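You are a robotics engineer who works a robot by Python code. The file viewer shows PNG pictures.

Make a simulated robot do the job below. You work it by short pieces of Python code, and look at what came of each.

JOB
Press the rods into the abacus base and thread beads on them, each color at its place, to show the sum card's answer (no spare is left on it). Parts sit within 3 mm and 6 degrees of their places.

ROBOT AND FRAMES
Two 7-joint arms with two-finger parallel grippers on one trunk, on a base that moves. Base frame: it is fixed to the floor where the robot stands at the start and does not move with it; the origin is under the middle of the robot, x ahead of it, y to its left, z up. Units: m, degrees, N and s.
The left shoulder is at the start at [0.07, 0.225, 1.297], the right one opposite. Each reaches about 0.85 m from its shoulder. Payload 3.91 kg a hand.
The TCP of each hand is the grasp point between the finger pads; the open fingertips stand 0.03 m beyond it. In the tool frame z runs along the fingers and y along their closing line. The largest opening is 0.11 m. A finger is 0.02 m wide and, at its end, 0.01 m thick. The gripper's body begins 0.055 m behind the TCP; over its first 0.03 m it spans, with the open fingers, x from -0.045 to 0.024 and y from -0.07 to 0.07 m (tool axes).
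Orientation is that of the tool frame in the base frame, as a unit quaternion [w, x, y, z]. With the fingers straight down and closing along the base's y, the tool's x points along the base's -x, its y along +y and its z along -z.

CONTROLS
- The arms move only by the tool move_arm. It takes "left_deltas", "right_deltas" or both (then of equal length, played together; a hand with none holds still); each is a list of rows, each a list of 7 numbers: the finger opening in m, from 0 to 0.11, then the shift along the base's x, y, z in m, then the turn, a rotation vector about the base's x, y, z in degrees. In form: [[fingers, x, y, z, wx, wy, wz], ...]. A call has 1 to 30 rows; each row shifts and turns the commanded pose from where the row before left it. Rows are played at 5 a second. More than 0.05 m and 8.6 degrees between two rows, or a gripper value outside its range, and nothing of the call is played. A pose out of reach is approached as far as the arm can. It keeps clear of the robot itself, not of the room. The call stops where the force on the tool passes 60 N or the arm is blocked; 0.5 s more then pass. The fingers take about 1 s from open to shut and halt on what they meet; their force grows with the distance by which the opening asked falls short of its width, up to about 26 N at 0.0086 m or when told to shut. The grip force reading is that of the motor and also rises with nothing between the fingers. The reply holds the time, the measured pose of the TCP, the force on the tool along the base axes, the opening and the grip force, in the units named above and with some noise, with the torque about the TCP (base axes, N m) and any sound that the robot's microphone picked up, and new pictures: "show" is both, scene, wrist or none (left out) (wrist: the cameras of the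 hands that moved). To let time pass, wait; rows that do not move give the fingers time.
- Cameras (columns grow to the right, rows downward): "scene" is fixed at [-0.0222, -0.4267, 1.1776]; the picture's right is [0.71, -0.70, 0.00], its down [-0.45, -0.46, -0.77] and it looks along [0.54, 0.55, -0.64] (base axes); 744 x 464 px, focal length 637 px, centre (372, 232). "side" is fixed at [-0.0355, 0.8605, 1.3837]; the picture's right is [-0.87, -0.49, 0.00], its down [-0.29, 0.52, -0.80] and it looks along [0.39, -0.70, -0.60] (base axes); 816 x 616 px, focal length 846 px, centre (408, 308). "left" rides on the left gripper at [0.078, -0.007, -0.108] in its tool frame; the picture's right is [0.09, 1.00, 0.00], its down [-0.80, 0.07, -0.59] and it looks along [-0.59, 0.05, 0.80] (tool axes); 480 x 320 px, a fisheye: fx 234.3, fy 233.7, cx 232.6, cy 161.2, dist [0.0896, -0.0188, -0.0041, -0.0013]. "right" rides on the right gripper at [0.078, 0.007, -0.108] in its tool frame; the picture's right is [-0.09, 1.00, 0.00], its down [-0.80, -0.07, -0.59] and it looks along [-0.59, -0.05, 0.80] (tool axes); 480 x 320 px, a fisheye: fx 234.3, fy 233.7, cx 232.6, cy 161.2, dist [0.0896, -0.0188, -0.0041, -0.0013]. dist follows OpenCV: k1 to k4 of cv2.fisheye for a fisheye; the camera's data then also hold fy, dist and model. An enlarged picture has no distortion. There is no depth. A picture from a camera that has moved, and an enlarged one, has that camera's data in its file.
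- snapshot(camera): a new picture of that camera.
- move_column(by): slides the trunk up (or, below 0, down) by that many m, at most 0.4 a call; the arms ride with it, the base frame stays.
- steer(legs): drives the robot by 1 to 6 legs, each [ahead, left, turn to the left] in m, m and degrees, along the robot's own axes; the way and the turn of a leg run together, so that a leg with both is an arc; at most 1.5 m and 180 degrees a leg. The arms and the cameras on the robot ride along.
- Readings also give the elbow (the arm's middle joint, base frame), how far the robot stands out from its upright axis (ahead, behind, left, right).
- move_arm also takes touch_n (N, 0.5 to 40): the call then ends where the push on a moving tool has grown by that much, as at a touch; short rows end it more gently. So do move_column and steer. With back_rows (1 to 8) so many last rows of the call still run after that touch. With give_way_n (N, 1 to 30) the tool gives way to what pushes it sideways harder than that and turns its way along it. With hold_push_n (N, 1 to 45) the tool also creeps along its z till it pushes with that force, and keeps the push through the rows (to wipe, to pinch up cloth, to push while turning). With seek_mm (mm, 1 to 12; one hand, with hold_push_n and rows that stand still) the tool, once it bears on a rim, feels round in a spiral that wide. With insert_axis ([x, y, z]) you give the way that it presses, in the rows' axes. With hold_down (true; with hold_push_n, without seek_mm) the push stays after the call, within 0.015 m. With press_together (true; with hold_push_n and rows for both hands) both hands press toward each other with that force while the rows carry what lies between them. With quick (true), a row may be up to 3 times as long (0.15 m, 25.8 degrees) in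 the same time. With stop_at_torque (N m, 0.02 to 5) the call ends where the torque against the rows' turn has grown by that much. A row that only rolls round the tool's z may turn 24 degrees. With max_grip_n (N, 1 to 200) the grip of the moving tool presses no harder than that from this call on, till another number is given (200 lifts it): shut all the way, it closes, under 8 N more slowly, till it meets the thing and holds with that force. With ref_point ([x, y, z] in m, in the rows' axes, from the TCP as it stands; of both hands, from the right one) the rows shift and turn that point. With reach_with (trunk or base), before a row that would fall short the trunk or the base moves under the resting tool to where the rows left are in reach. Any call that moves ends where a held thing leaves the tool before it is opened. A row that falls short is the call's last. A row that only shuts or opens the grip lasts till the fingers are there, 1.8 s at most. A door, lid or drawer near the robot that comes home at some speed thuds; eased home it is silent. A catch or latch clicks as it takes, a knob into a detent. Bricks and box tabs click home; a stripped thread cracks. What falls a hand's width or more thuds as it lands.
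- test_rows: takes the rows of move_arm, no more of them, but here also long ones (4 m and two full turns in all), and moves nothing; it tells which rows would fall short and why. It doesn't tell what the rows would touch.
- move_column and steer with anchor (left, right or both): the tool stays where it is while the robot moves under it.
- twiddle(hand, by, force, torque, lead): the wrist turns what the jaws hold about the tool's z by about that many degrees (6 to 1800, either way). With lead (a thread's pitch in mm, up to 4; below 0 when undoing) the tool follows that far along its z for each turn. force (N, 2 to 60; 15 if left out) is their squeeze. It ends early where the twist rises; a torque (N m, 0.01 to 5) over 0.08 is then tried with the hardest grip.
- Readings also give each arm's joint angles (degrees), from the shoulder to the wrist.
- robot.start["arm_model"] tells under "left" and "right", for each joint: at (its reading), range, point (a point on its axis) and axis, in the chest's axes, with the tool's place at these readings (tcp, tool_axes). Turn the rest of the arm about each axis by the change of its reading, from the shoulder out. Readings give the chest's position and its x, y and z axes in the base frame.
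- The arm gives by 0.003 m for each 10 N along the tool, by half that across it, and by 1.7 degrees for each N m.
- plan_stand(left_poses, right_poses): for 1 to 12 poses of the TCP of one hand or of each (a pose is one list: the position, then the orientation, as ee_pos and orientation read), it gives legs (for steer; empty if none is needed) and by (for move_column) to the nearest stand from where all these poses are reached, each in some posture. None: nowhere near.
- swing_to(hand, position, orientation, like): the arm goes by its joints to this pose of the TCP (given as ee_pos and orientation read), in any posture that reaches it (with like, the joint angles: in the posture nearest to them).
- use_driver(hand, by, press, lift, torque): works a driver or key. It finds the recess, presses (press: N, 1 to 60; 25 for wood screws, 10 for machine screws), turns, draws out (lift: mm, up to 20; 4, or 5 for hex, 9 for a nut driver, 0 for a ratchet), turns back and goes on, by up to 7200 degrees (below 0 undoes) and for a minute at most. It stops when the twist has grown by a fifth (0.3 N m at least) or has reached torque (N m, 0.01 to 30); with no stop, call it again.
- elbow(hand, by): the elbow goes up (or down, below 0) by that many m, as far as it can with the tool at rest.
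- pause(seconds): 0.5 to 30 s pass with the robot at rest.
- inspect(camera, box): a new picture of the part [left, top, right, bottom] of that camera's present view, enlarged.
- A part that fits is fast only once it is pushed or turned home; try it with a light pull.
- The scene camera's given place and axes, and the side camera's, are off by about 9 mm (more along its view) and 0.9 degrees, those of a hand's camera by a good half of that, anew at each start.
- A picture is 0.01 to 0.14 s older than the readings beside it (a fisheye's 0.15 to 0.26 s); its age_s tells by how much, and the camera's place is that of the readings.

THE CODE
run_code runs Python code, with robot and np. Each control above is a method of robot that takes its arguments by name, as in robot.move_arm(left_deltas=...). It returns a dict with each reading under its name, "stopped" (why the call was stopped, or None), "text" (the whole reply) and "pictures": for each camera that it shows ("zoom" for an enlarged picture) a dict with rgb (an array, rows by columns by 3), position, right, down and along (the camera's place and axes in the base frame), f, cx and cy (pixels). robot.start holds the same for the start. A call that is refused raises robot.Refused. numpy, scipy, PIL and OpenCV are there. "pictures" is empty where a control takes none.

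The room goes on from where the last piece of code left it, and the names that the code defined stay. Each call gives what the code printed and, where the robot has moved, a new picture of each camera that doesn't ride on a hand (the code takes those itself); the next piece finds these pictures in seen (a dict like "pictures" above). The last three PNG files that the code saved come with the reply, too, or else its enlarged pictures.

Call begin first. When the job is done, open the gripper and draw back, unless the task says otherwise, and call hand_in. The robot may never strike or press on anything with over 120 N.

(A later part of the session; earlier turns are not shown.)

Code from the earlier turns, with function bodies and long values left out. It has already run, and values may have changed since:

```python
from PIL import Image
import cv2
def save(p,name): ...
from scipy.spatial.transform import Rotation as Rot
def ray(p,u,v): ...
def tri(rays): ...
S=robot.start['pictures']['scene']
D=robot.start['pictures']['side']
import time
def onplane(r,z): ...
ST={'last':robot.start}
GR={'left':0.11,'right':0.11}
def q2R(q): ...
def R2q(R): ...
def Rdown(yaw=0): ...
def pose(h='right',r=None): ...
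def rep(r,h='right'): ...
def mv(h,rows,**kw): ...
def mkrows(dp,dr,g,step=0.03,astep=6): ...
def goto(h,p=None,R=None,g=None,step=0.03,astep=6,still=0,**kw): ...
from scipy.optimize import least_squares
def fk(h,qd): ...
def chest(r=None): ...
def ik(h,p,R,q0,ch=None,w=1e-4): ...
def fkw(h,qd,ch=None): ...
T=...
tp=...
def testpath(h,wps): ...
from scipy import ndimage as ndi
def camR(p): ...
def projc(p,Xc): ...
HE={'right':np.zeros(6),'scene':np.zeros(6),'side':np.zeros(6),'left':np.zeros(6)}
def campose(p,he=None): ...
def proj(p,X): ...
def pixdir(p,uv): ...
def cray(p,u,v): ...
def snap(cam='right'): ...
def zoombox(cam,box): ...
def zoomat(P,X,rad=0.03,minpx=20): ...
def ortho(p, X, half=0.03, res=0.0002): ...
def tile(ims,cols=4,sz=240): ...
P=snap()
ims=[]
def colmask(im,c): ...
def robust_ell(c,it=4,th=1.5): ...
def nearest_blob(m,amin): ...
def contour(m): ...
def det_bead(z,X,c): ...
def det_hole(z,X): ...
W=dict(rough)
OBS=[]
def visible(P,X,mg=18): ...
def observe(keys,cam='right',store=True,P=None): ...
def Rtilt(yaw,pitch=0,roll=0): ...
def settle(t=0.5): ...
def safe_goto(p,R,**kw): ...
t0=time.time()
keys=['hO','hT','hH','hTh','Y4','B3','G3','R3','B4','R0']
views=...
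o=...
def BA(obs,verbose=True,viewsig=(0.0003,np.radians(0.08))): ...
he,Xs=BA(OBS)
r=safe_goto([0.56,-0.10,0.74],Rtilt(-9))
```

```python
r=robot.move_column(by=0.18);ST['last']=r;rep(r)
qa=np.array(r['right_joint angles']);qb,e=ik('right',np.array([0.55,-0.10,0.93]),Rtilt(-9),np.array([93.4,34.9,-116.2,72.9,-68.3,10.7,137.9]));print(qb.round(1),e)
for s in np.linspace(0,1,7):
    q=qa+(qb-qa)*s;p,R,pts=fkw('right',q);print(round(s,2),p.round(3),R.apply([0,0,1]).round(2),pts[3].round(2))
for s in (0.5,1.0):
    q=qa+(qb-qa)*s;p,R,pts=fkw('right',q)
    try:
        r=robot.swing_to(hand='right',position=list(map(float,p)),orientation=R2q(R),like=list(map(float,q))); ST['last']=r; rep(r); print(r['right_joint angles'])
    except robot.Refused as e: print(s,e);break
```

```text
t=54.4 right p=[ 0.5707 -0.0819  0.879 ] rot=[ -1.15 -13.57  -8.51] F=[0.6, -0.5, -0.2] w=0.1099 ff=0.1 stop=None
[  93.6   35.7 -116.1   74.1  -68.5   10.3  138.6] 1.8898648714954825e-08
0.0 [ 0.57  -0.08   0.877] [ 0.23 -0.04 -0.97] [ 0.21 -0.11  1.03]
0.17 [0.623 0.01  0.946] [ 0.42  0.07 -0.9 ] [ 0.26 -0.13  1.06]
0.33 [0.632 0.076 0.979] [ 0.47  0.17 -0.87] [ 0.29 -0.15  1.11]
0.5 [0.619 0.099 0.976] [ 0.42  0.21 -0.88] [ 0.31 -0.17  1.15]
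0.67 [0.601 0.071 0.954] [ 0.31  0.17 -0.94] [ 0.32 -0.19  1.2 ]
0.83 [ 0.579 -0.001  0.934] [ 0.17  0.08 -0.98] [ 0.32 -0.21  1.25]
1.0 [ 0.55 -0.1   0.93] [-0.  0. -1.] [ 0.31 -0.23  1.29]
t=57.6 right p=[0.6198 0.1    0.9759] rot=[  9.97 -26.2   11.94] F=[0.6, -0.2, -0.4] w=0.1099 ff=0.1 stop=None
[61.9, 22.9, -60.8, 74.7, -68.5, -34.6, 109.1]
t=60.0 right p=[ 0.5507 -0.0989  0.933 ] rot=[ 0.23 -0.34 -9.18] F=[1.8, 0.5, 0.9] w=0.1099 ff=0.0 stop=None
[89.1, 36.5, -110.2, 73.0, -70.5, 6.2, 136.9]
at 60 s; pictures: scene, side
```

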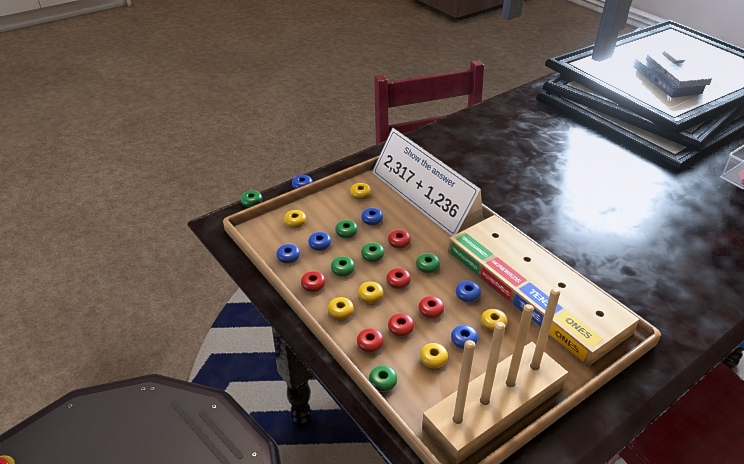

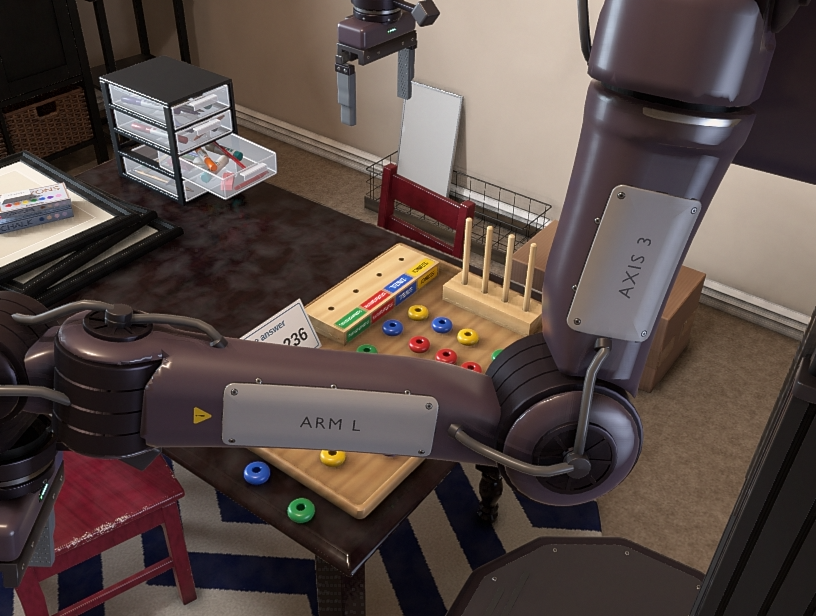

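```python
r=robot.move_column(by=-0.17);ST['last']=r;rep(r)
r=robot.move_column(by=-0.06,anchor='right');ST['last']=r;rep(r);print(r['right_joint angles'],r['chest position'])
r=settle(1.0)
for k,p in T.items():
    print(k,testpath('right',[(p,Rdown(-9 if k[0]!='B' else 10))]))
P=snap()
def draw(z,pts,col=(255,0,0),sc=1,im=None,closed=False):
    im=np.ascontiguousarray(z['rgb']).copy() if im is None else im
    uv=proj(z,np.array(pts))*sc
    cv2.polylines(im,[np.round(uv*16).astype(np.int32)],closed,col,1,cv2.LINE_AA,4);return im
tp,tR=pose('right');ims=[]
w=r['right_grip_width']/2
for s in(-1,1):
    X=tp+tR.apply([0,s*w,0.02]);z=zoomat(P,X,0.03)
    im=draw(z,tp+tR.apply([[0.01,s*w,-0.01],[0.01,s*w,0.03],[-0.01,s*w,0.03],[-0.01,s*w,-0.01]]))
    im=draw(z,tp+tR.apply([[0.01,s*w,0.03],[0.01,s*(w+0.01),0.03],[0.01,s*(w+0.01),0.0]]),im=im);ims.append(im)
Image.fromarray(np.hstack(ims)).save('a.png')
o,R=campose(P);print('cam in tool',tR.inv().apply(o-tp).round(4),tR.inv().apply(P['position']-tp).round(4));print(tR.inv().as_matrix()@camR(P))
```

```text
t=62.6 right p=[ 0.5498 -0.0997  0.7616] rot=[ 0.23 -0.34 -9.18] F=[-1.1, 0.1, 0.9] w=0.1099 ff=0.2 stop=None
t=64.3 right p=[ 0.5499 -0.0994  0.7614] rot=[ 0.11 -0.34 -9.18] F=[0.7, -0.5, 0.4] w=0.1099 ff=0.0 stop=None
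[95.4, 39.2, -108.2, 78.4, -77.0, 7.9, 138.6] [-0.0061, 0.1532, 1.0602]
hTh hi every row is in reach
hTh lo every row is in reach
hOne hi every row is in reach
hOne lo every row is in reach
rod1 every row is in reach
rod1 hi every row is in reach
B0 every row is in reach
B2 every row is in reach
R5 every row is in reach
R5hi every row is in reach
cam in tool [ 0.0843  0.0092 -0.1154] [ 0.0782  0.0071 -0.1091]
[[-8.73532799e-02 -8.01406864e-01 -5.91706382e-01]
 [ 9.96176984e-01 -6.97341489e-02 -5.26171465e-02]
 [ 9.05601458e-04 -5.94040559e-01  8.04434580e-01]]
at 65 s; pictures: scene, side, a.png
```

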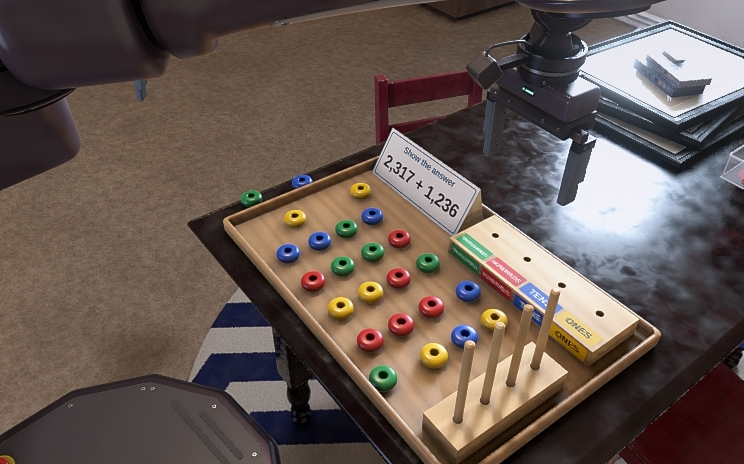

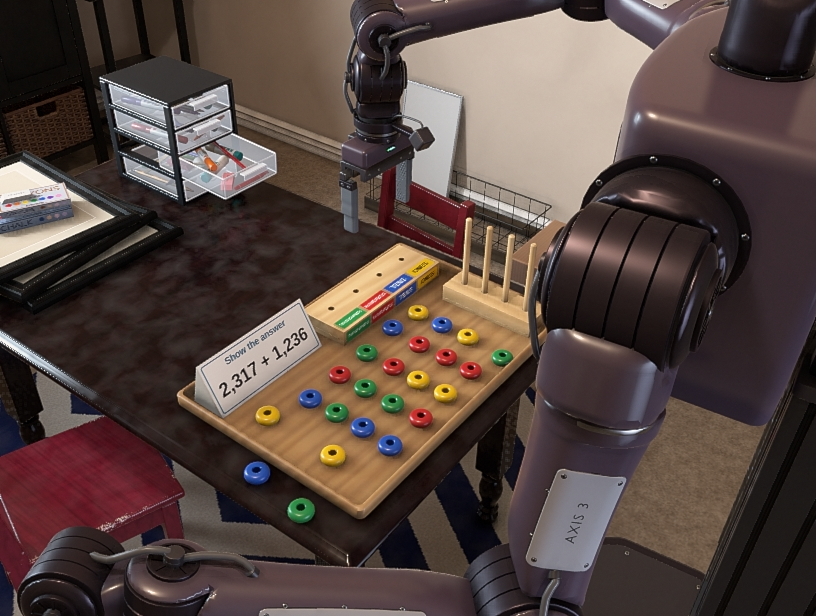

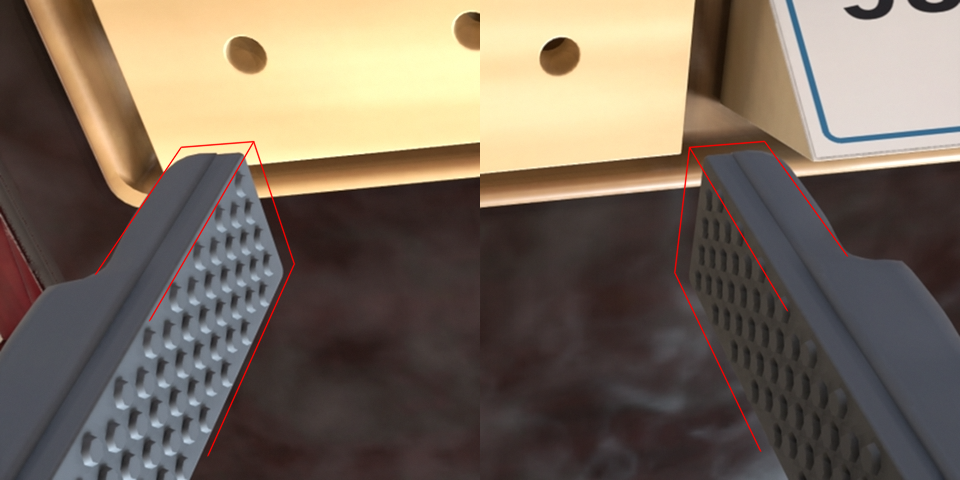

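```python
FZ=[]
for g in(0.11,0.08,0.05):
    r=mv('right',[[g,0,0,0,0,0,0]]*4);r=settle(0.8);P=snap();tp,tR=pose('right');w=r['right_grip_width']/2
    for s in(-1,1):
        z=zoomat(P,tp+tR.apply([0,s*w,0.015]),0.024);FZ.append(dict(z=z,s=s,w=w,tp=tp,tR=tR))
    print(w)
def planeview(z,org,ex,ey,nx,ny,res):
    gx,gy=np.meshgrid((np.arange(nx)-(nx-1)/2)*res,(np.arange(ny)-(ny-1)/2)*res)
    pts=org+gx.reshape(-1,1)*ex+gy.reshape(-1,1)*ey
    uv=proj(z,pts).astype(np.float32).reshape(ny,nx,2)
    return cv2.remap(np.ascontiguousarray(z['rgb']),uv[...,0],uv[...,1],cv2.INTER_LINEAR,borderValue=(255,0,255))
def padviews():
    ims=[]
    for f in FZ:
        tp,tR=f['tp'],f['tR']
        im=planeview(f['z'],tp+tR.apply([0,f['s']*f['w'],0.015]),tR.apply([1,0,0]),tR.apply([0,0,1]),320,440,0.0001)
        im=np.clip(im.astype(float)*1.6,0,255).astype(np.uint8)
        cv2.rectangle(im,(60,0),(259,369),(255,0,0),1);ims.append(im)
    return np.vstack([np.hstack(ims[0::2]),np.hstack(ims[1::2])])
Image.fromarray(padviews()).save('a.png')
```

```text
0.05495
0.03985
0.025
at 72 s; pictures: scene, side, a.png
```

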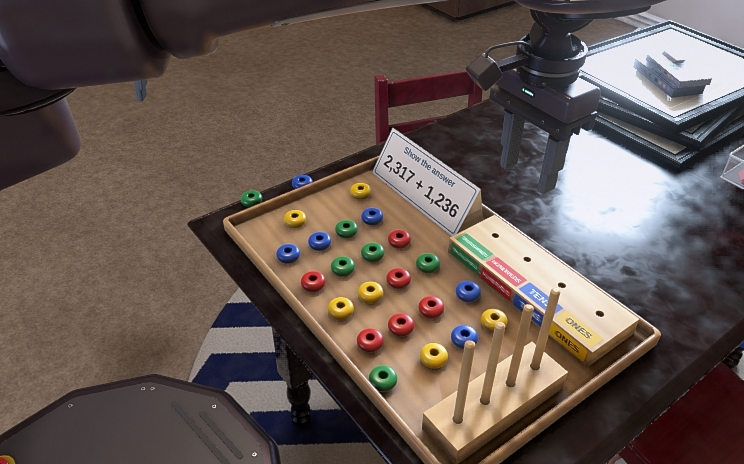

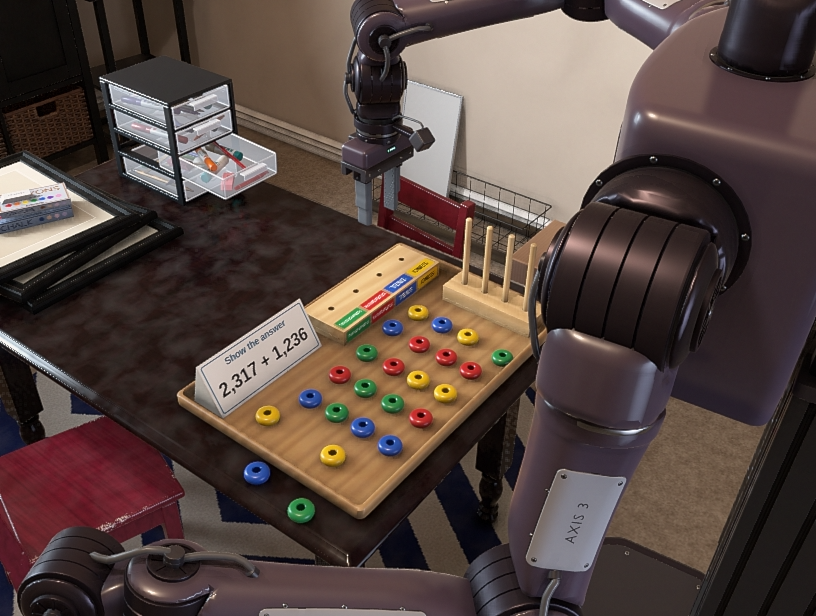

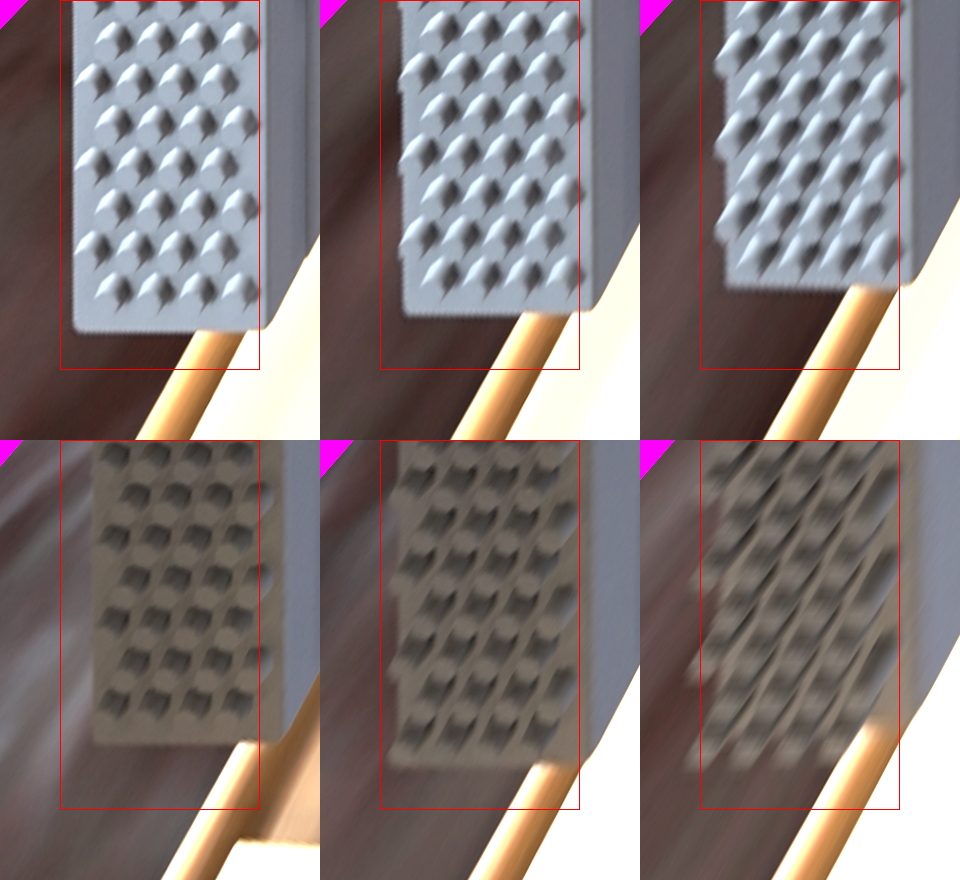

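```python
cor={0:[(267,330),(74,332)],2:[(273,311),(84,316)],4:[(273,284),(86,288)],1:[(283,301),(94,303)],3:[(272,321),(78,326)]}
Ms=[f['tR'].inv().as_matrix()@camR(f['z']) for f in FZ];print(np.mean(Ms,0).round(4))
print([f['tR'].inv().apply(f['z']['position']-f['tp']).round(4) for f in FZ[::2]])
cs=[]
for i,l in cor.items():
    f=FZ[i];o,R=campose(f['z'])
    for j,(c,rw) in enumerate(l):
        X=f['tp']+f['tR'].apply([(c-159.5)*1e-4,f['s']*f['w'],0.015+(rw-219.5)*1e-4]);d=(X-o)@R
        cs.append((j,f['s'],f['w'],d/np.linalg.norm(d)))
a=np.radians(5);b=np.arctan2(0.594,0.8044)
Mn=np.array([[-np.sin(a),np.cos(a),0],[-np.cos(b)*np.cos(a),-np.cos(b)*np.sin(a),-np.sin(b)],[-np.sin(b)*np.cos(a),-np.sin(b)*np.sin(a),np.cos(b)]]).T
print(Mn.round(4))
Mc=Mn@Rot.from_rotvec(HE['right'][3:]).as_matrix()
def f(x):
    c=x[:3];hw=x[3];dl=x[4];out=[]
    for j,s,w,d in cs:
        X=np.array([hw*(1-2*j),s*(w+dl),0.03]);dw=Mc@d;v=X-c;out.append(v-dw*(v@dw))
    return np.concatenate(out)*1000
s=least_squares(f,[0.08,0.008,-0.11,0.01,0.0005]);print(s.x.round(5),np.abs(s.fun).max(),np.sqrt(np.diag(np.linalg.inv(s.jac.T@s.jac)))*0.1*1000)
```

```text
[[-0.0884 -0.8008 -0.5923]
 [ 0.9961 -0.07   -0.054 ]
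 [ 0.0018 -0.5948  0.8039]]
[array([ 0.0783,  0.0072, -0.109 ]), array([ 0.0774,  0.0065, -0.1082]), array([ 0.0775,  0.007 , -0.1099])]
[[-0.0872 -0.8014 -0.5918]
 [ 0.9962 -0.0701 -0.0518]
 [ 0.     -0.594   0.8044]]
[ 0.08375  0.00865 -0.11236  0.00962  0.00085] 0.17396208584383177 [0.26203901 0.03655303 0.44332256 0.04696308 0.14151895]
at 72 s; pictures: none, as the robot has not moved
```

```python
cT=np.array([0.0838,0.00865,-0.1127]);cN=np.array([0.078,0.007,-0.1085])
HE['right'][:3]=Mn.T@(cT-cN);print(HE['right'])
def toolpose(P):
    Rt=camR(P)@Mn.T; return np.array(P['position'])-Rt@cN,Rot.from_matrix(Rt)
for i,dp in enumerate([(0,0,0),(0,0,0),(0.002,0,0),(0.002,0,0),(-0.002,0,0),(-0.002,0,0),(0,0.002,0),(0,-0.002,0),(0,0,-0.002),(0,0,0.002)]):
    mv('right',[[0.05,*dp,0,0,0]]);r=settle(0.6);P=snap();tp,tR=pose('right');cp,cR=toolpose(P)
    o=observe(['hH'],store=False,P=P)
    print(dp,'ee',tp.round(4),(tR*Rdown(-9).inv()).as_rotvec(degrees=True).round(2),'cam',cp.round(4),(cR*Rdown(-9).inv()).as_rotvec(degrees=True).round(2),'hole',o['hH']['X'].round(4))
```

```text
[ 0.00113822 -0.00226876 -0.00689635  0.00049658 -0.00151617 -0.00035056]
(0, 0, 0) ee [ 0.5502 -0.1002  0.7586] [-0.02 -0.23  0.05] cam [ 0.5509 -0.1008  0.7603] [-0.2  -0.38 -0.17] hole [ 0.5947 -0.1018  0.5721]
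(0, 0, 0) ee [ 0.5502 -0.1002  0.7586] [-0.02 -0.23  0.05] cam [ 0.5509 -0.1008  0.7603] [-0.2  -0.38 -0.17] hole [ 0.5947 -0.1018  0.5721]
(0.002, 0, 0) ee [ 0.552  -0.1014  0.7592] [-0.02 -0.23  0.05] cam [ 0.5531 -0.1002  0.7595] [-0.17 -0.39 -0.02] hole [ 0.5943 -0.101   0.5721]
(0.002, 0, 0) ee [ 0.5539 -0.1004  0.759 ] [-0.02 -0.23  0.05] cam [ 0.5545 -0.0996  0.7588] [-0.17 -0.29 -0.04] hole [ 0.5934 -0.1008  0.5721]
(-0.002, 0, 0) ee [ 0.5512 -0.0997  0.7599] [-0.02 -0.23  0.05] cam [ 0.5523 -0.1005  0.7593] [-0.17 -0.29 -0.09] hole [ 0.5936 -0.1019  0.5721]
(-0.002, 0, 0) ee [ 0.5496 -0.0999  0.7584] [-0.02 -0.23  0.05] cam [ 0.549  -0.0998  0.7594] [-0.18 -0.31 -0.06] hole [ 0.5922 -0.1013  0.5721]
(0, 0.002, 0) ee [ 0.5503 -0.0987  0.7597] [-0.02 -0.23  0.05] cam [ 0.5502 -0.0989  0.7583] [-0.19 -0.29 -0.16] hole [ 0.5927 -0.1018  0.5721]
(0, -0.002, 0) ee [ 0.5508 -0.1003  0.7595] [-0.02 -0.23  0.05] cam [ 0.5511 -0.1005  0.7593] [-0.14 -0.33  0.  ] hole [ 0.5944 -0.1012  0.5721]
(0, 0, -0.002) ee [ 0.5503 -0.1008  0.7583] [-0.02 -0.23  0.05] cam [ 0.5486 -0.1002  0.7586] [-0.18 -0.29 -0.04] hole [ 0.5927 -0.1012  0.5721]
(0, 0, 0.002) ee [ 0.5514 -0.101   0.7605] [-0.02 -0.23  0.05] cam [ 0.5492 -0.1008  0.7587] [-0.16 -0.34 -0.1 ] hole [ 0.5914 -0.1013  0.5721]
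at 84 s; pictures: scene, side, 289_zoom.png, 293_zoom.png, 297_zoom.png
```

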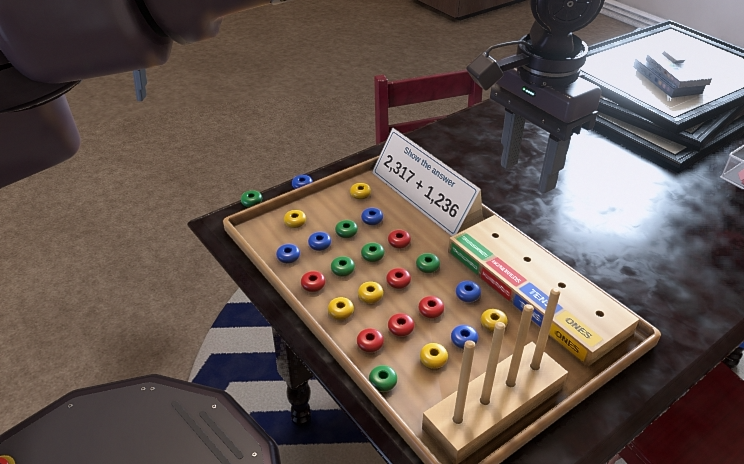

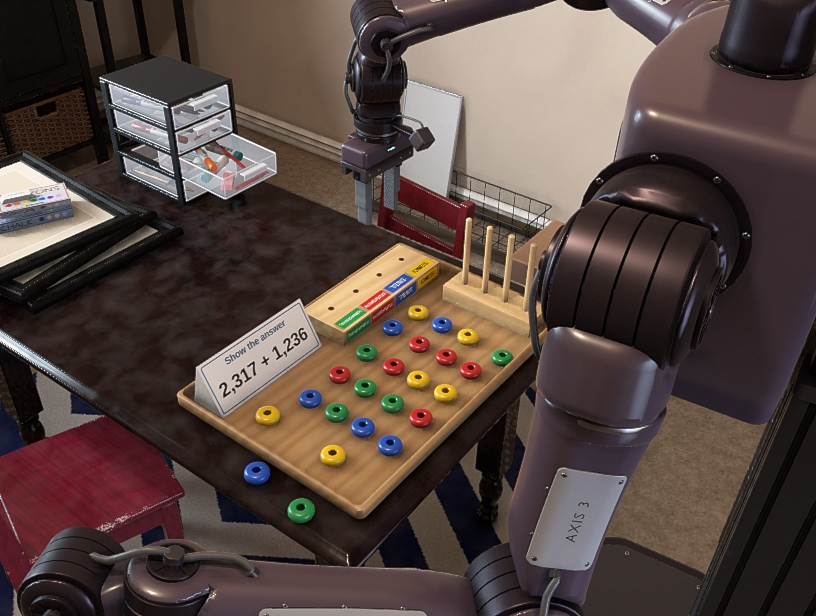

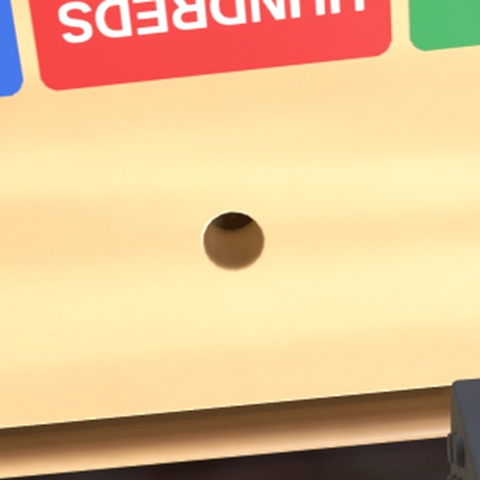

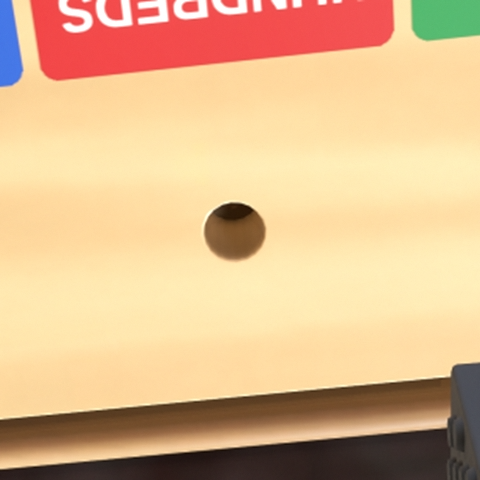

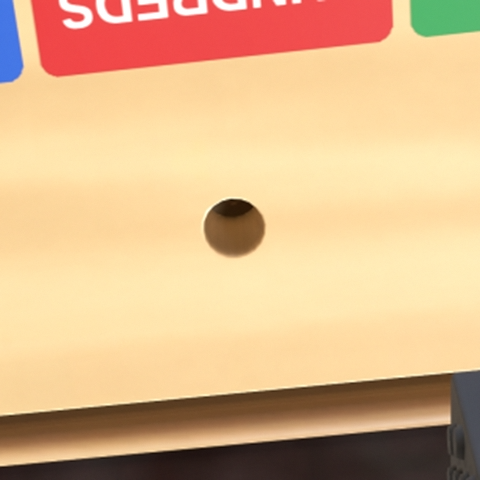

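```python
def BA2(obs,he0,verbose=True):
    obs=[o for o in obs if o['cam']=='right']
    ks=sorted({o['k'] for o in obs});ks=[k for k in ks if sum(o['k']==k for o in obs)>=2];obs=[o for o in obs if o['k'] in ks]
    ki={k:i for i,k in enumerate(ks)};vs=sorted({o['view'] for o in obs});vi={v:i for i,v in enumerate(vs)}
    pos=np.array([o['pos'] for o in obs]);Rm=np.array([o['R'] for o in obs]);dd=np.array([o['d'] for o in obs]);idx=np.array([ki[o['k']] for o in obs]);vx=np.array([vi[o['view']] for o in obs])
    nv=len(vs)
    def res(x,raw=False):
        he=x[:6];V=x[6:6+6*nv].reshape(-1,6);X=x[6+6*nv:].reshape(-1,3)[idx]
        o=pos+Rm@he[:3]+V[vx,:3];dw=Rot.from_rotvec(V[vx,3:]).apply(np.einsum('nij,nj->ni',Rm,Rot.from_rotvec(he[3:]).apply(dd)))
        v=X-o;e=v-dw*np.sum(v*dw,1,keepdims=True)
        if raw: return e
        return np.r_[e.ravel()/0.00012,(he[:3]-he0[:3])/0.0006,he[3:]/0.009,V[:,:3].ravel()/0.0006,V[:,3:].ravel()/0.001]
    x0=np.r_[HE['right'],np.zeros(6*nv),np.array([W[k] for k in ks]).ravel()]
    s=least_squares(res,x0,loss='soft_l1',f_scale=2,x_scale=0.001);e=res(s.x,True);cov=np.linalg.inv(s.jac.T@s.jac)
    print('he',(s.x[:3]*1000).round(2),np.degrees(s.x[3:6]).round(3),'sd',(np.sqrt(np.diag(cov))[:3]*1000).round(2),np.degrees(np.sqrt(np.diag(cov))[3:6]).round(3),'rms mm',np.sqrt((e**2).sum(1).mean())*1000)
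    if verbose: print((s.x[6:6+6*nv].reshape(-1,6)*[1e3,1e3,1e3,57.3,57.3,57.3]).round(2))
    return s.x[:6],{k:s.x[6+6*nv:].reshape(-1,3)[i] for k,i in ki.items()}
HE0=HE['right'].copy()
he,Xs=BA2(OBS,HE0)
for k,X in Xs.items(): print(k,X.round(4))
r=safe_goto([0.42,-0.17,0.76],Rtilt(-9));rep(r);print(r['right_joint angles'])
P=snap();Image.fromarray(P['rgb']).resize((960,640),Image.LANCZOS).save('a.png')
```

```text
he [ 1.41 -2.2  -7.16] [ 0.073 -0.084 -0.002] sd [0.37 0.45 0.52] [0.067 0.08  0.105] rms mm 0.037203019254798124
[[ 0.42  0.1  -0.98  0.01 -0.   -0.01]
 [-0.07  0.03 -0.12  0.01 -0.    0.01]
 [-0.09  0.22 -0.03 -0.    0.   -0.01]
 [ 0.04  0.05  0.64  0.   -0.    0.04]
 [-0.22 -0.12 -0.18 -0.01  0.01 -0.04]
 [ 0.51  0.2  -0.23  0.   -0.03  0.01]
 [ 0.01 -0.14  0.08 -0.    0.   -0.  ]
 [-0.98 -0.17  0.8   0.    0.02 -0.04]
 [-0.55  0.26  0.15  0.01  0.01 -0.03]
 [ 0.76 -0.69 -0.35 -0.02 -0.03  0.09]
 [ 0.08  0.17  0.19  0.   -0.01  0.01]]
B0 [0.5247 0.1339 0.5497]
B1 [0.4284 0.1454 0.5494]
B2 [0.3782 0.1558 0.5496]
B3 [ 0.5064 -0.0712  0.5492]
B4 [ 0.4416 -0.1188  0.5489]
G0 [0.4758 0.139  0.5497]
G1 [0.4681 0.0744 0.5495]
G2 [0.4171 0.0823 0.5496]
G3 [0.5089 0.0039 0.5494]
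R0 [0.517  0.0683 0.5495]
R2 [0.4567 0.0112 0.5492]
R3 [ 0.4491 -0.0561  0.5491]
R4 [ 0.3983 -0.0499  0.5491]
R5 [ 0.352  -0.0411  0.5492]
Y2 [0.4101 0.0185 0.5493]
Y3 [0.3615 0.0244 0.5494]
Y4 [ 0.4904 -0.1274  0.5493]
hH [ 0.5944 -0.1007  0.5704]
hO [ 0.5776 -0.2234  0.5701]
hT [ 0.5859 -0.162   0.5703]
hTh [ 0.6029 -0.0394  0.5705]
t=85.6 right p=[ 0.4191 -0.1708  0.7593] rot=[-0.23  0.   -8.95] F=[-0.8, -0.6, -0.6] w=0.05 ff=0.1 stop=None
[103.3, 66.1, -116.0, 110.0, -76.3, 1.2, 142.0]
at 86 s; pictures: scene, side, a.png
```

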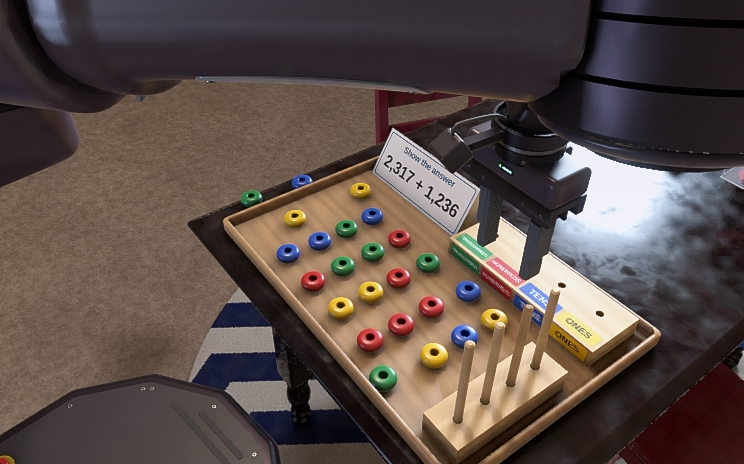

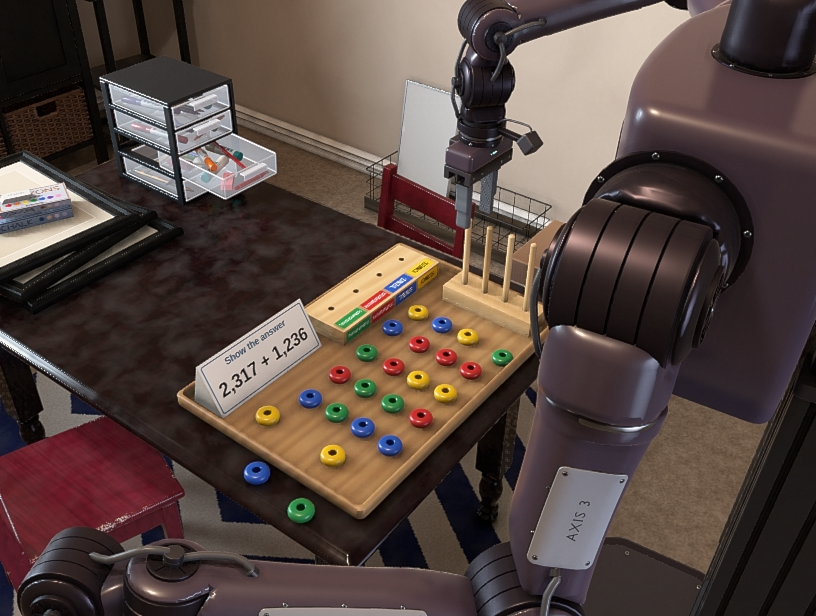

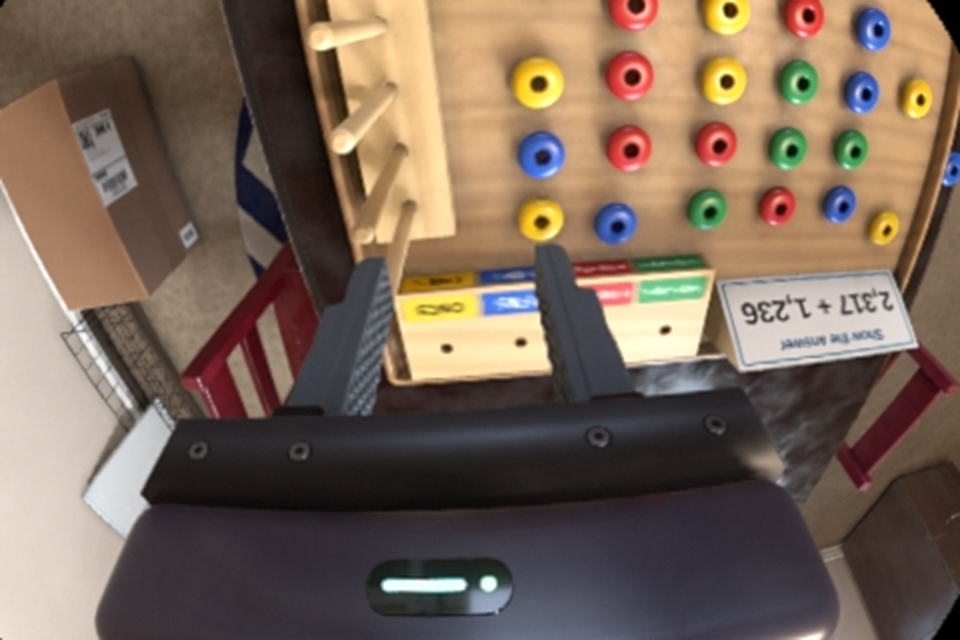

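```python
HE['right']=he;W.update(Xs);KN=set(Xs)
def calib_fixed(cam,keys):
    P=snap(cam);ob=[]
    for k in keys:
        X=W[k];z=zoomat(P,X,0.05,minpx=30)
        if k[0]=='h':
            res=0.0002;im,back=ortho(z,X,0.03,res);g=cv2.GaussianBlur(im.astype(np.float32).mean(2),(0,0),1.0)
            m=nearest_blob(ndi.binary_opening(g<np.median(g)*0.7,iterations=2),800)
            if m is None: continue
            el,e=robust_ell(contour(m));vis=im.copy();cv2.ellipse(vis,el,(0,255,255),1);d=dict(X=back(*el[0]),e=e*res,vis=vis,d=np.array(el[1])*res)
            if max(d['d'])>0.014: continue
        else:
            res=0.0003;im,back=ortho(z,X,0.05,res);m=nearest_blob(ndi.binary_opening(colmask(im,k[0]),iterations=2),3000)
            if m is None: continue
            el,e=robust_ell(contour(m));vis=im.copy();cv2.ellipse(vis,el,(255,255,255),1);d=dict(X=back(*el[0]),e=e*res,vis=vis,d=np.array(el[1])*res)
        o,R=campose(z);dc=(d['X']-o)@R;ob.append((k,dc/np.linalg.norm(dc),d))
    def f(x):
        o,R=campose(P,x);out=[]
        for k,dc,_ in ob:
            dw=R@dc;v=W[k]-o;out.append(v-dw*(v@dw))
        return np.r_[np.concatenate(out)/0.0002,x[:3]/0.012,x[3:]/0.016]
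    s=least_squares(f,HE[cam],loss='soft_l1',x_scale=0.001)
    print(cam,(s.x[:3]*1000).round(1),np.degrees(s.x[3:]).round(2),{k:round(np.linalg.norm(s.fun[3*i:3*i+3])*0.2,2) for i,(k,_,_) in enumerate(ob)})
    HE[cam]=s.x;return ob
ob=calib_fixed('scene',['B0','B2','G2','G3','B3','R5','R3','Y3','R0','B4','hT','hO'])
ob2=calib_fixed('side',['B0','B2','G2','G3','B3','R5','R3','Y3','R0','B4','hT','hO','hH','hTh'])
Image.fromarray(tile([d['vis'] for _,_,d in ob+ob2],cols=7,sz=140)).save('a.png')
```

```text
scene [ 0.7  0.3 22.1] [-0.3  -0.12 -0.52] {'B0': np.float64(0.08), 'B2': np.float64(0.16), 'G2': np.float64(0.04), 'G3': np.float64(0.22), 'B3': np.float64(0.24), 'R5': np.float64(0.14), 'R3': np.float64(0.39), 'Y3': np.float64(0.72), 'R0': np.float64(0.15), 'B4': np.float64(0.23), 'hT': np.float64(0.15), 'hO': np.float64(0.29)}
side [-4.2 -9.  -1.8] [ 0.08  0.55 -0.87] {'B0': np.float64(0.17), 'B2': np.float64(0.06), 'G2': np.float64(0.04), 'G3': np.float64(0.15), 'B3': np.float64(0.18), 'R5': np.float64(0.06), 'R3': np.float64(0.06), 'Y3': np.float64(0.26), 'R0': np.float64(0.02), 'B4': np.float64(0.14), 'hT': np.float64(0.02), 'hO': np.float64(0.1), 'hH': np.float64(0.13), 'hTh': np.float64(0.25)}
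at 86 s; pictures: a.png
```

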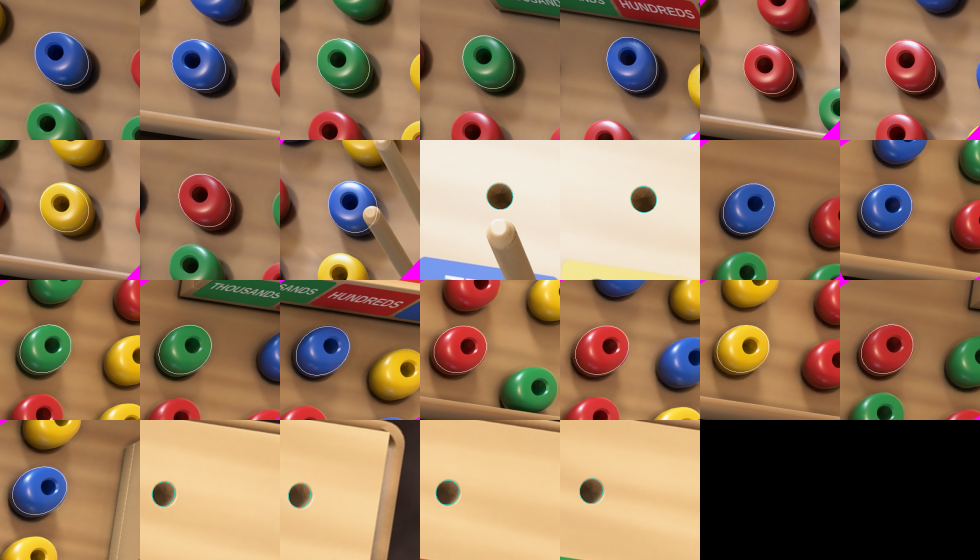

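```python
S=dict(S,cam='scene');D=dict(D,cam='side')
for k in['rod1','rod2','rod3','rod4','rod1b','rod4b']:
    a,b=pts_[k] if 'pts_' in globals() else {'rod1':((469,343),(533,244)),'rod2':((499,324),(511,235)),'rod3':((529,306),(490,227)),'rod4':((554,288),(469,219)),'rod1b':((459,420),(526,310)),'rod4b':((536,368),(465,284))}[k]
    X,e=tri([cray(S,*a),cray(D,*b)]);print(k,X.round(4),np.round(e,4));W[k]=X
def faceview(z,X,half=0.015,res=0.0001,hh=None):
    # picture on the plane through X that faces the camera, with vertical lines upright
    o,R=campose(z);a=(X-o)/np.linalg.norm(X-o);ex=np.cross(a,[0,0,1.]);ex/=np.linalg.norm(ex);ey=np.cross(a,ex)
    n=int(round(2*half/res));m=n if hh is None else int(round(2*hh/res))
    im=planeview(z,X,ex,ey,n,m,res)
    return im,(lambda c,r:X+(c-(n-1)/2)*res*ex+(r-(m-1)/2)*res*ey),o
def cross(im,col=(0,0,255)):
    im=im.copy();h,w=im.shape[:2]
    for a,b in[((w//2,0),(w//2,12)),((w//2,h-12),(w//2,h)),((0,h//2),(12,h//2)),((w-12,h//2),(w,h//2))]: cv2.line(im,a,b,col,1)
    cv2.circle(im,(w//2,h//2),2,col,-1);return im
r=safe_goto([0.42,-0.215,0.755],Rtilt(-9),g=0.08);rep(r)
P=snap();ims=[];ZZ={}
for cam,PP in(('scene',S),('side',D),('right',P)):
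    for k in['rod1','rod2','rod3','rod4']:
        z=zoomat(PP,W[k],0.02,minpx=16);ZZ[cam,k]=z;ims.append(cross(faceview(z,W[k],0.012)[0]))
Image.fromarray(tile(ims)).save('a.png')
```

```text
rod1 [ 0.3314 -0.198   0.6958] [0.001 0.001]
rod2 [ 0.3706 -0.2033  0.6965] [0.001 0.001]
rod3 [ 0.4103 -0.2095  0.6963] [0.0001 0.0001]
rod4 [ 0.4489 -0.2128  0.6973] [0.0001 0.0001]
rod1b [ 0.3312 -0.1999  0.5694] [0.0006 0.0006]
rod4b [ 0.4497 -0.2163  0.5682] [0.0005 0.0005]
t=87.0 right p=[ 0.4204 -0.2121  0.755 ] rot=[-0.23  0.23 -9.06] F=[0.3, 0.6, -0.8] w=0.0801 ff=0.0 stop=None
at 87 s; pictures: scene, side, a.png
```

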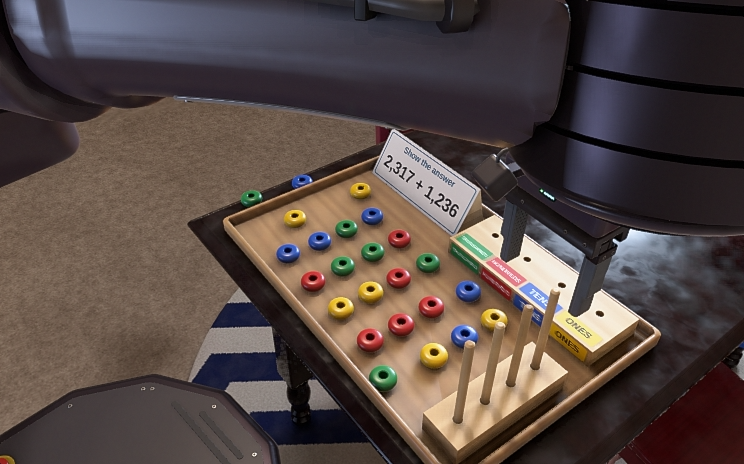

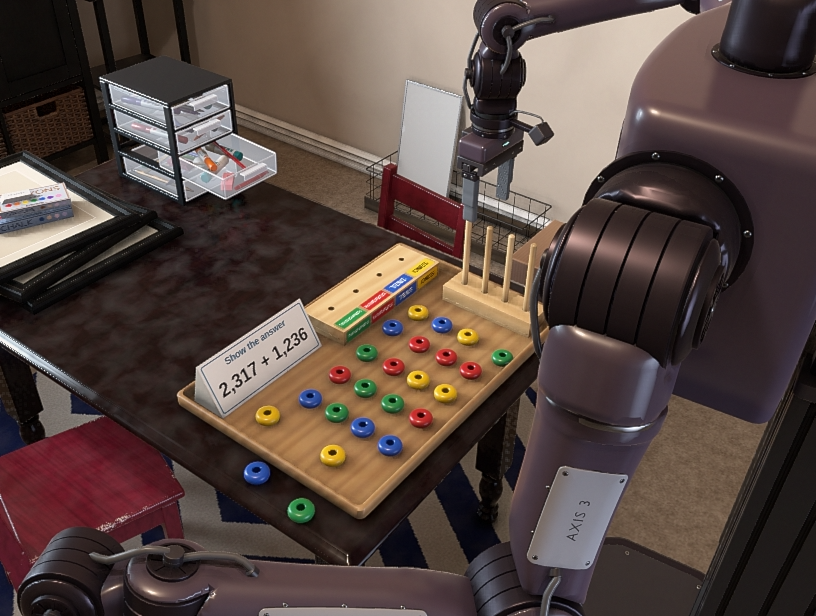

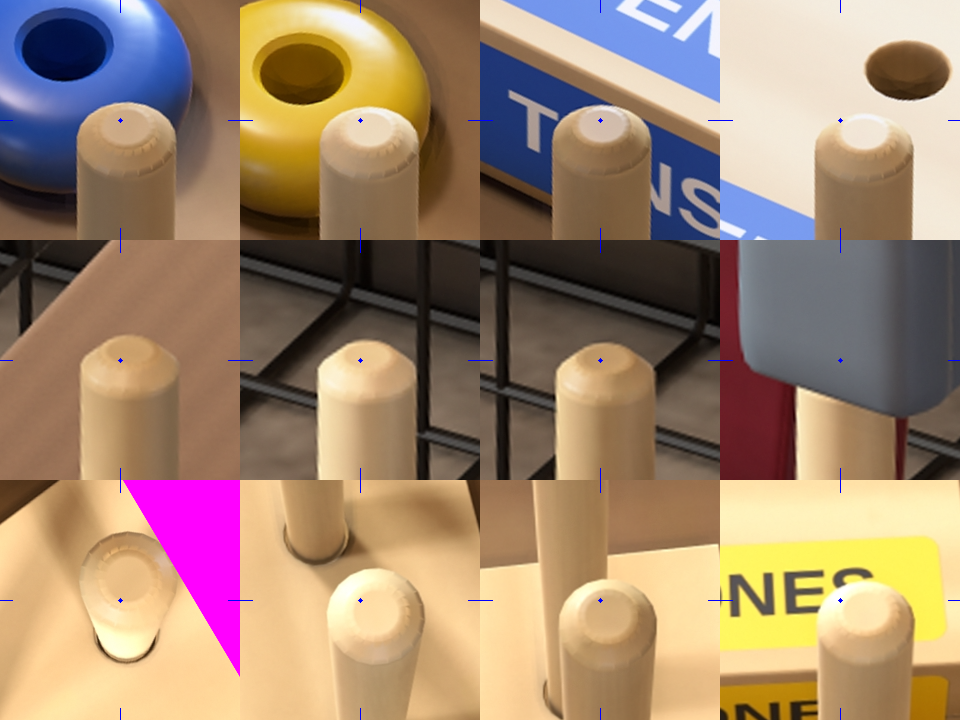

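```python
pk={('scene','rod1'):(124,126),('scene','rod2'):(128,126),('scene','rod3'):(123,125),('scene','rod4'):(144,132),
('side','rod1'):(129,110),('side','rod2'):(126,113),('side','rod3'):(124,115),
('right','rod1'):(128,99),('right','rod2'):(136,129),('right','rod3'):(124,135),('right','rod4'):(146,132)}
newW={}
for k in['rod1','rod2','rod3','rod4']:
    rays=[]
    for cam in('scene','side','right'):
        if (cam,k) in pk:
            _,bk,o=faceview(ZZ[cam,k],W[k],0.012);d=bk(*pk[cam,k])-o;rays.append((o,d/np.linalg.norm(d)))
    X,e=tri(rays);print(k,X.round(4),np.round(e,4));newW[k]=X
W.update(newW)
for i in(2,3): W[f'rod{i}b']=W['rod1b']+(W['rod4b']-W['rod1b'])*(i-1)/3
ims=[]
for cam,PP in(('scene',S),('side',D),('right',P)):
    for k in['rod1b','rod2b','rod3b','rod4b']:
        W[k][2]=0.5688
        z=zoomat(PP,W[k],0.02,minpx=16);ZZ[cam,k]=z;im=cross(ortho(z,W[k],0.012,0.0001)[0]);cv2.circle(im,(120,120),55,(0,255,0),1);ims.append(im)
Image.fromarray(tile(ims)).save('a.png')
```

```text
rod1 [ 0.3301 -0.1989  0.6967] [0.0004 0.0006 0.0007]
rod2 [ 0.3698 -0.2044  0.6967] [0.0003 0.0005 0.0007]
rod3 [ 0.4094 -0.2098  0.6964] [0.0004 0.0006 0.0009]
rod4 [ 0.4479 -0.2155  0.6969] [0.0006 0.0006]
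at 87 s; pictures: a.png
```

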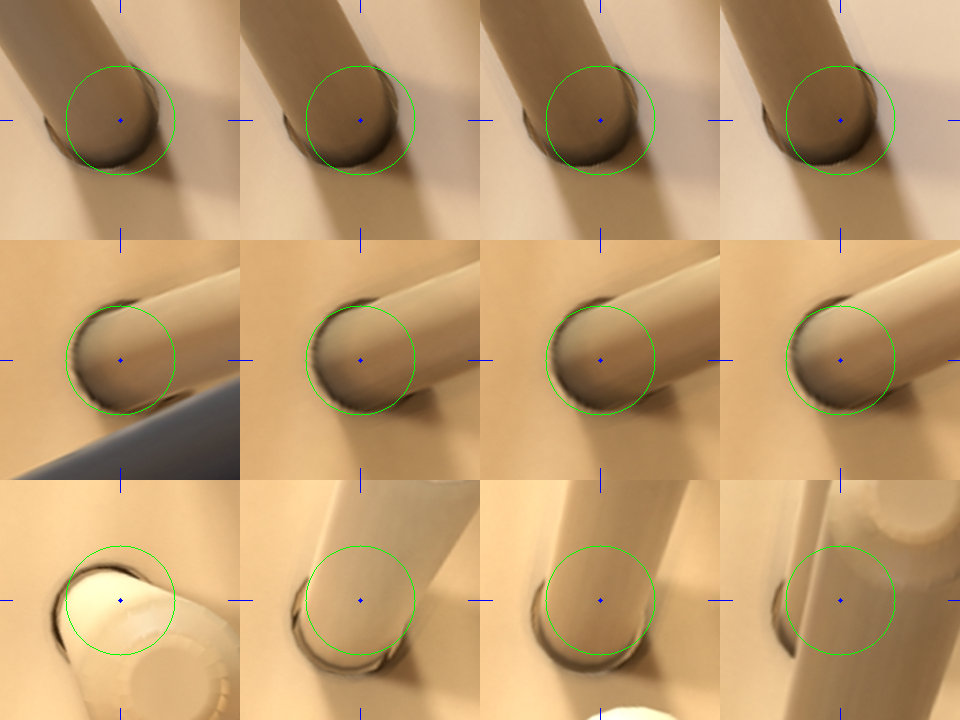

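```python
YAW=-7.8
CM={'p':pose('right')[0].copy(),'R':pose('right')[1]}
def _upd(r,gain=0.3):
    p,R=pose('right',r)
    if r['stopped'] or np.linalg.norm(p-CM['p'])>0.003: CM['p']=p.copy()
    else: CM['p']=CM['p']+gain*(p-CM['p'])
    CM['R']=R
def rows_run(rows,wait=0.5,**kw):
    for x in rows: CM['p']=CM['p']+np.array(x[1:4])
    r=mv('right',rows,**kw)
    if wait:
        st=r['stopped'];tx=r['text'];r=dict(settle(wait));r['stopped']=st;r['movetext']=tx
    else: r['movetext']=r['text']
    _upd(r)
    if 'out of reach' in r['movetext']: print('!!',[l for l in r['movetext'].split('\n') if 'reach' in l])
    return r
def go(p=None,R=None,g=None,step=0.03,wait=0.5,check=True,**kw):
    g=GR['right'] if g is None else g
    dp=np.zeros(3) if p is None else np.array(p,float)-CM['p']
    dr=np.zeros(3) if R is None else (R*CM['R'].inv()).as_rotvec(degrees=True)
    if np.linalg.norm(dr)<0.2: dr=dr*0
    rows=mkrows(dp,dr,g,step,6);assert len(rows)<=30
    if check and (np.linalg.norm(dp)>0.03 or np.linalg.norm(dr)>3):
        t=robot.test_rows(right_deltas=[list(map(float,x)) for x in rows])['text']
        assert 'short' not in t,t
    return rows_run(rows,wait,**kw)
def rel(d,**kw): return go(CM['p']+np.array(d,float),**kw)
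def grip(g,n=5,wait=0.5,**kw): return rows_run([[g,0,0,0,0,0,0]]*n,wait,**kw)
def big(P,name='a.png',s=2): Image.fromarray(P['rgb']).resize((480*s,320*s),Image.LANCZOS).save(name)
X=W['rod4'].copy();X[:2]=[0.4485,-0.2153]
r=go([X[0],X[1],0.745],Rdown(YAW),g=0.04);rep(r)
r=go([X[0],X[1],0.677],Rdown(YAW),step=0.015);rep(r);print(r['right_joint angles'])
P=snap();tp,tR=toolpose(P);z=zoomat(P,tp+tR.apply([0,0,0.02]),0.05)
im=draw(z,tp+tR.apply([[0,0,-0.02],[0,0,0.1]]));Image.fromarray(im).save('a.png')
```

```text
t=88.3 right p=[ 0.4481 -0.216   0.7445] rot=[ 0.23 -0.46 -8.02] F=[-0.3, -0.3, -0.2] w=0.0398 ff=0.0 stop=None
t=90.6 right p=[ 0.4474 -0.2154  0.6771] rot=[ 0.23  0.23 -7.8 ] F=[0.5, 0.7, 0.0] w=0.0398 ff=0.0 stop=None
[95.6, 62.5, -122.5, 94.9, -63.5, 1.4, 129.9]
at 91 s; pictures: scene, side, a.png
```

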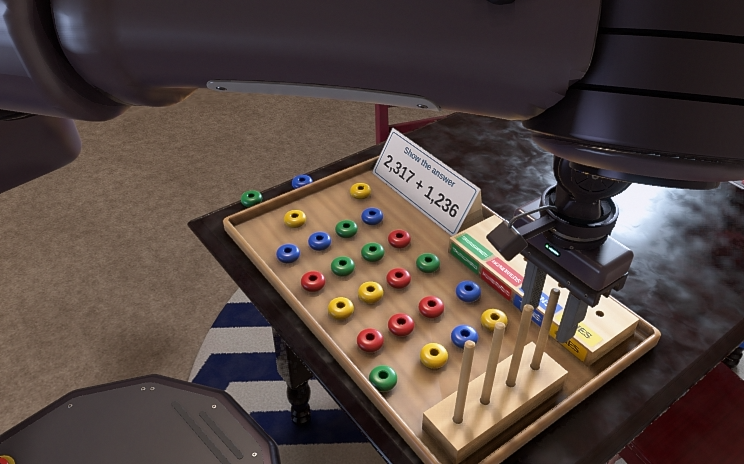

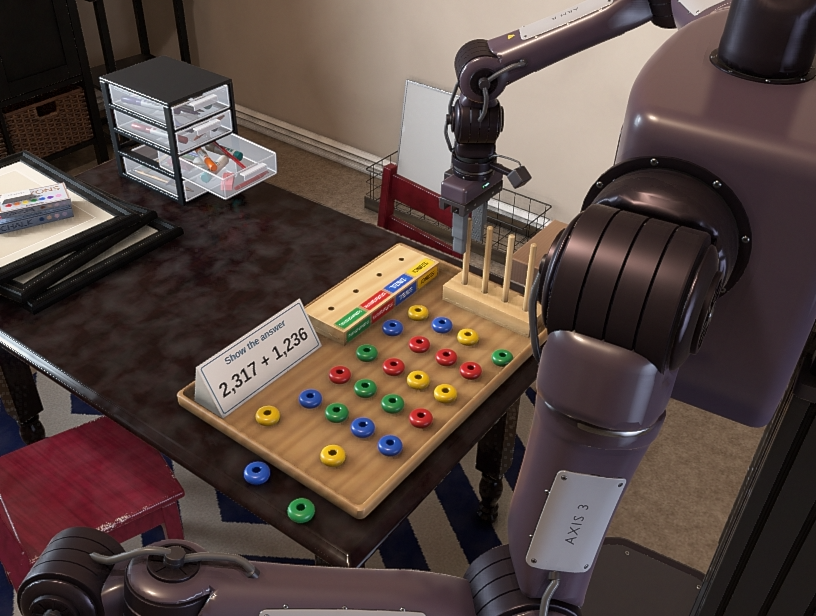

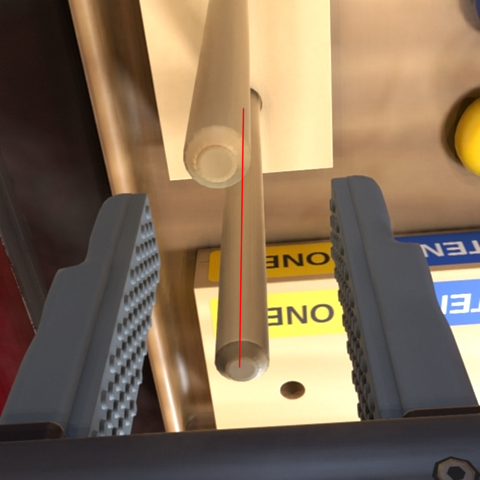

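```python
r=grip(0.016,3,wait=0);rep(r)
r=grip(0.0,5);rep(r);print(r['right_torque'])
r=rel([0,0,0.012],step=0.004);rep(r)
r=rel([0,0,0.043],step=0.008);rep(r)
ims=[]
X=np.array([0.4485,-0.2153,0.60])
for PP in(S,D):
    z=zoomat(PP,X,0.05);ims.append(cross(faceview(z,X,0.04,0.0002)[0]))
Image.fromarray(np.hstack(ims)).save('a.png')
```

```text
t=91.8 right p=[ 0.448  -0.2167  0.6755] rot=[ 0.46  0.34 -7.8 ] F=[-0.6, -0.2, -0.6] w=0.0163 ff=0.0 stop=None
t=93.9 right p=[ 0.448  -0.2169  0.676 ] rot=[ 0.23  0.34 -7.68] F=[0.0, -0.4, -0.5] w=0.0088 ff=26.1 stop=None
[0.01, -0.03, 0.01]
t=95.5 right p=[ 0.4479 -0.2165  0.6886] rot=[ 0.11  0.23 -7.68] F=[0.1, 0.5, -0.8] w=0.0088 ff=26.1 stop=None
t=97.6 right p=[ 0.447  -0.2185  0.7322] rot=[ 0.11  0.23 -7.57] F=[-0.7, 0.1, -0.7] w=0.0088 ff=25.9 stop=None
at 98 s; pictures: scene, side, a.png
```

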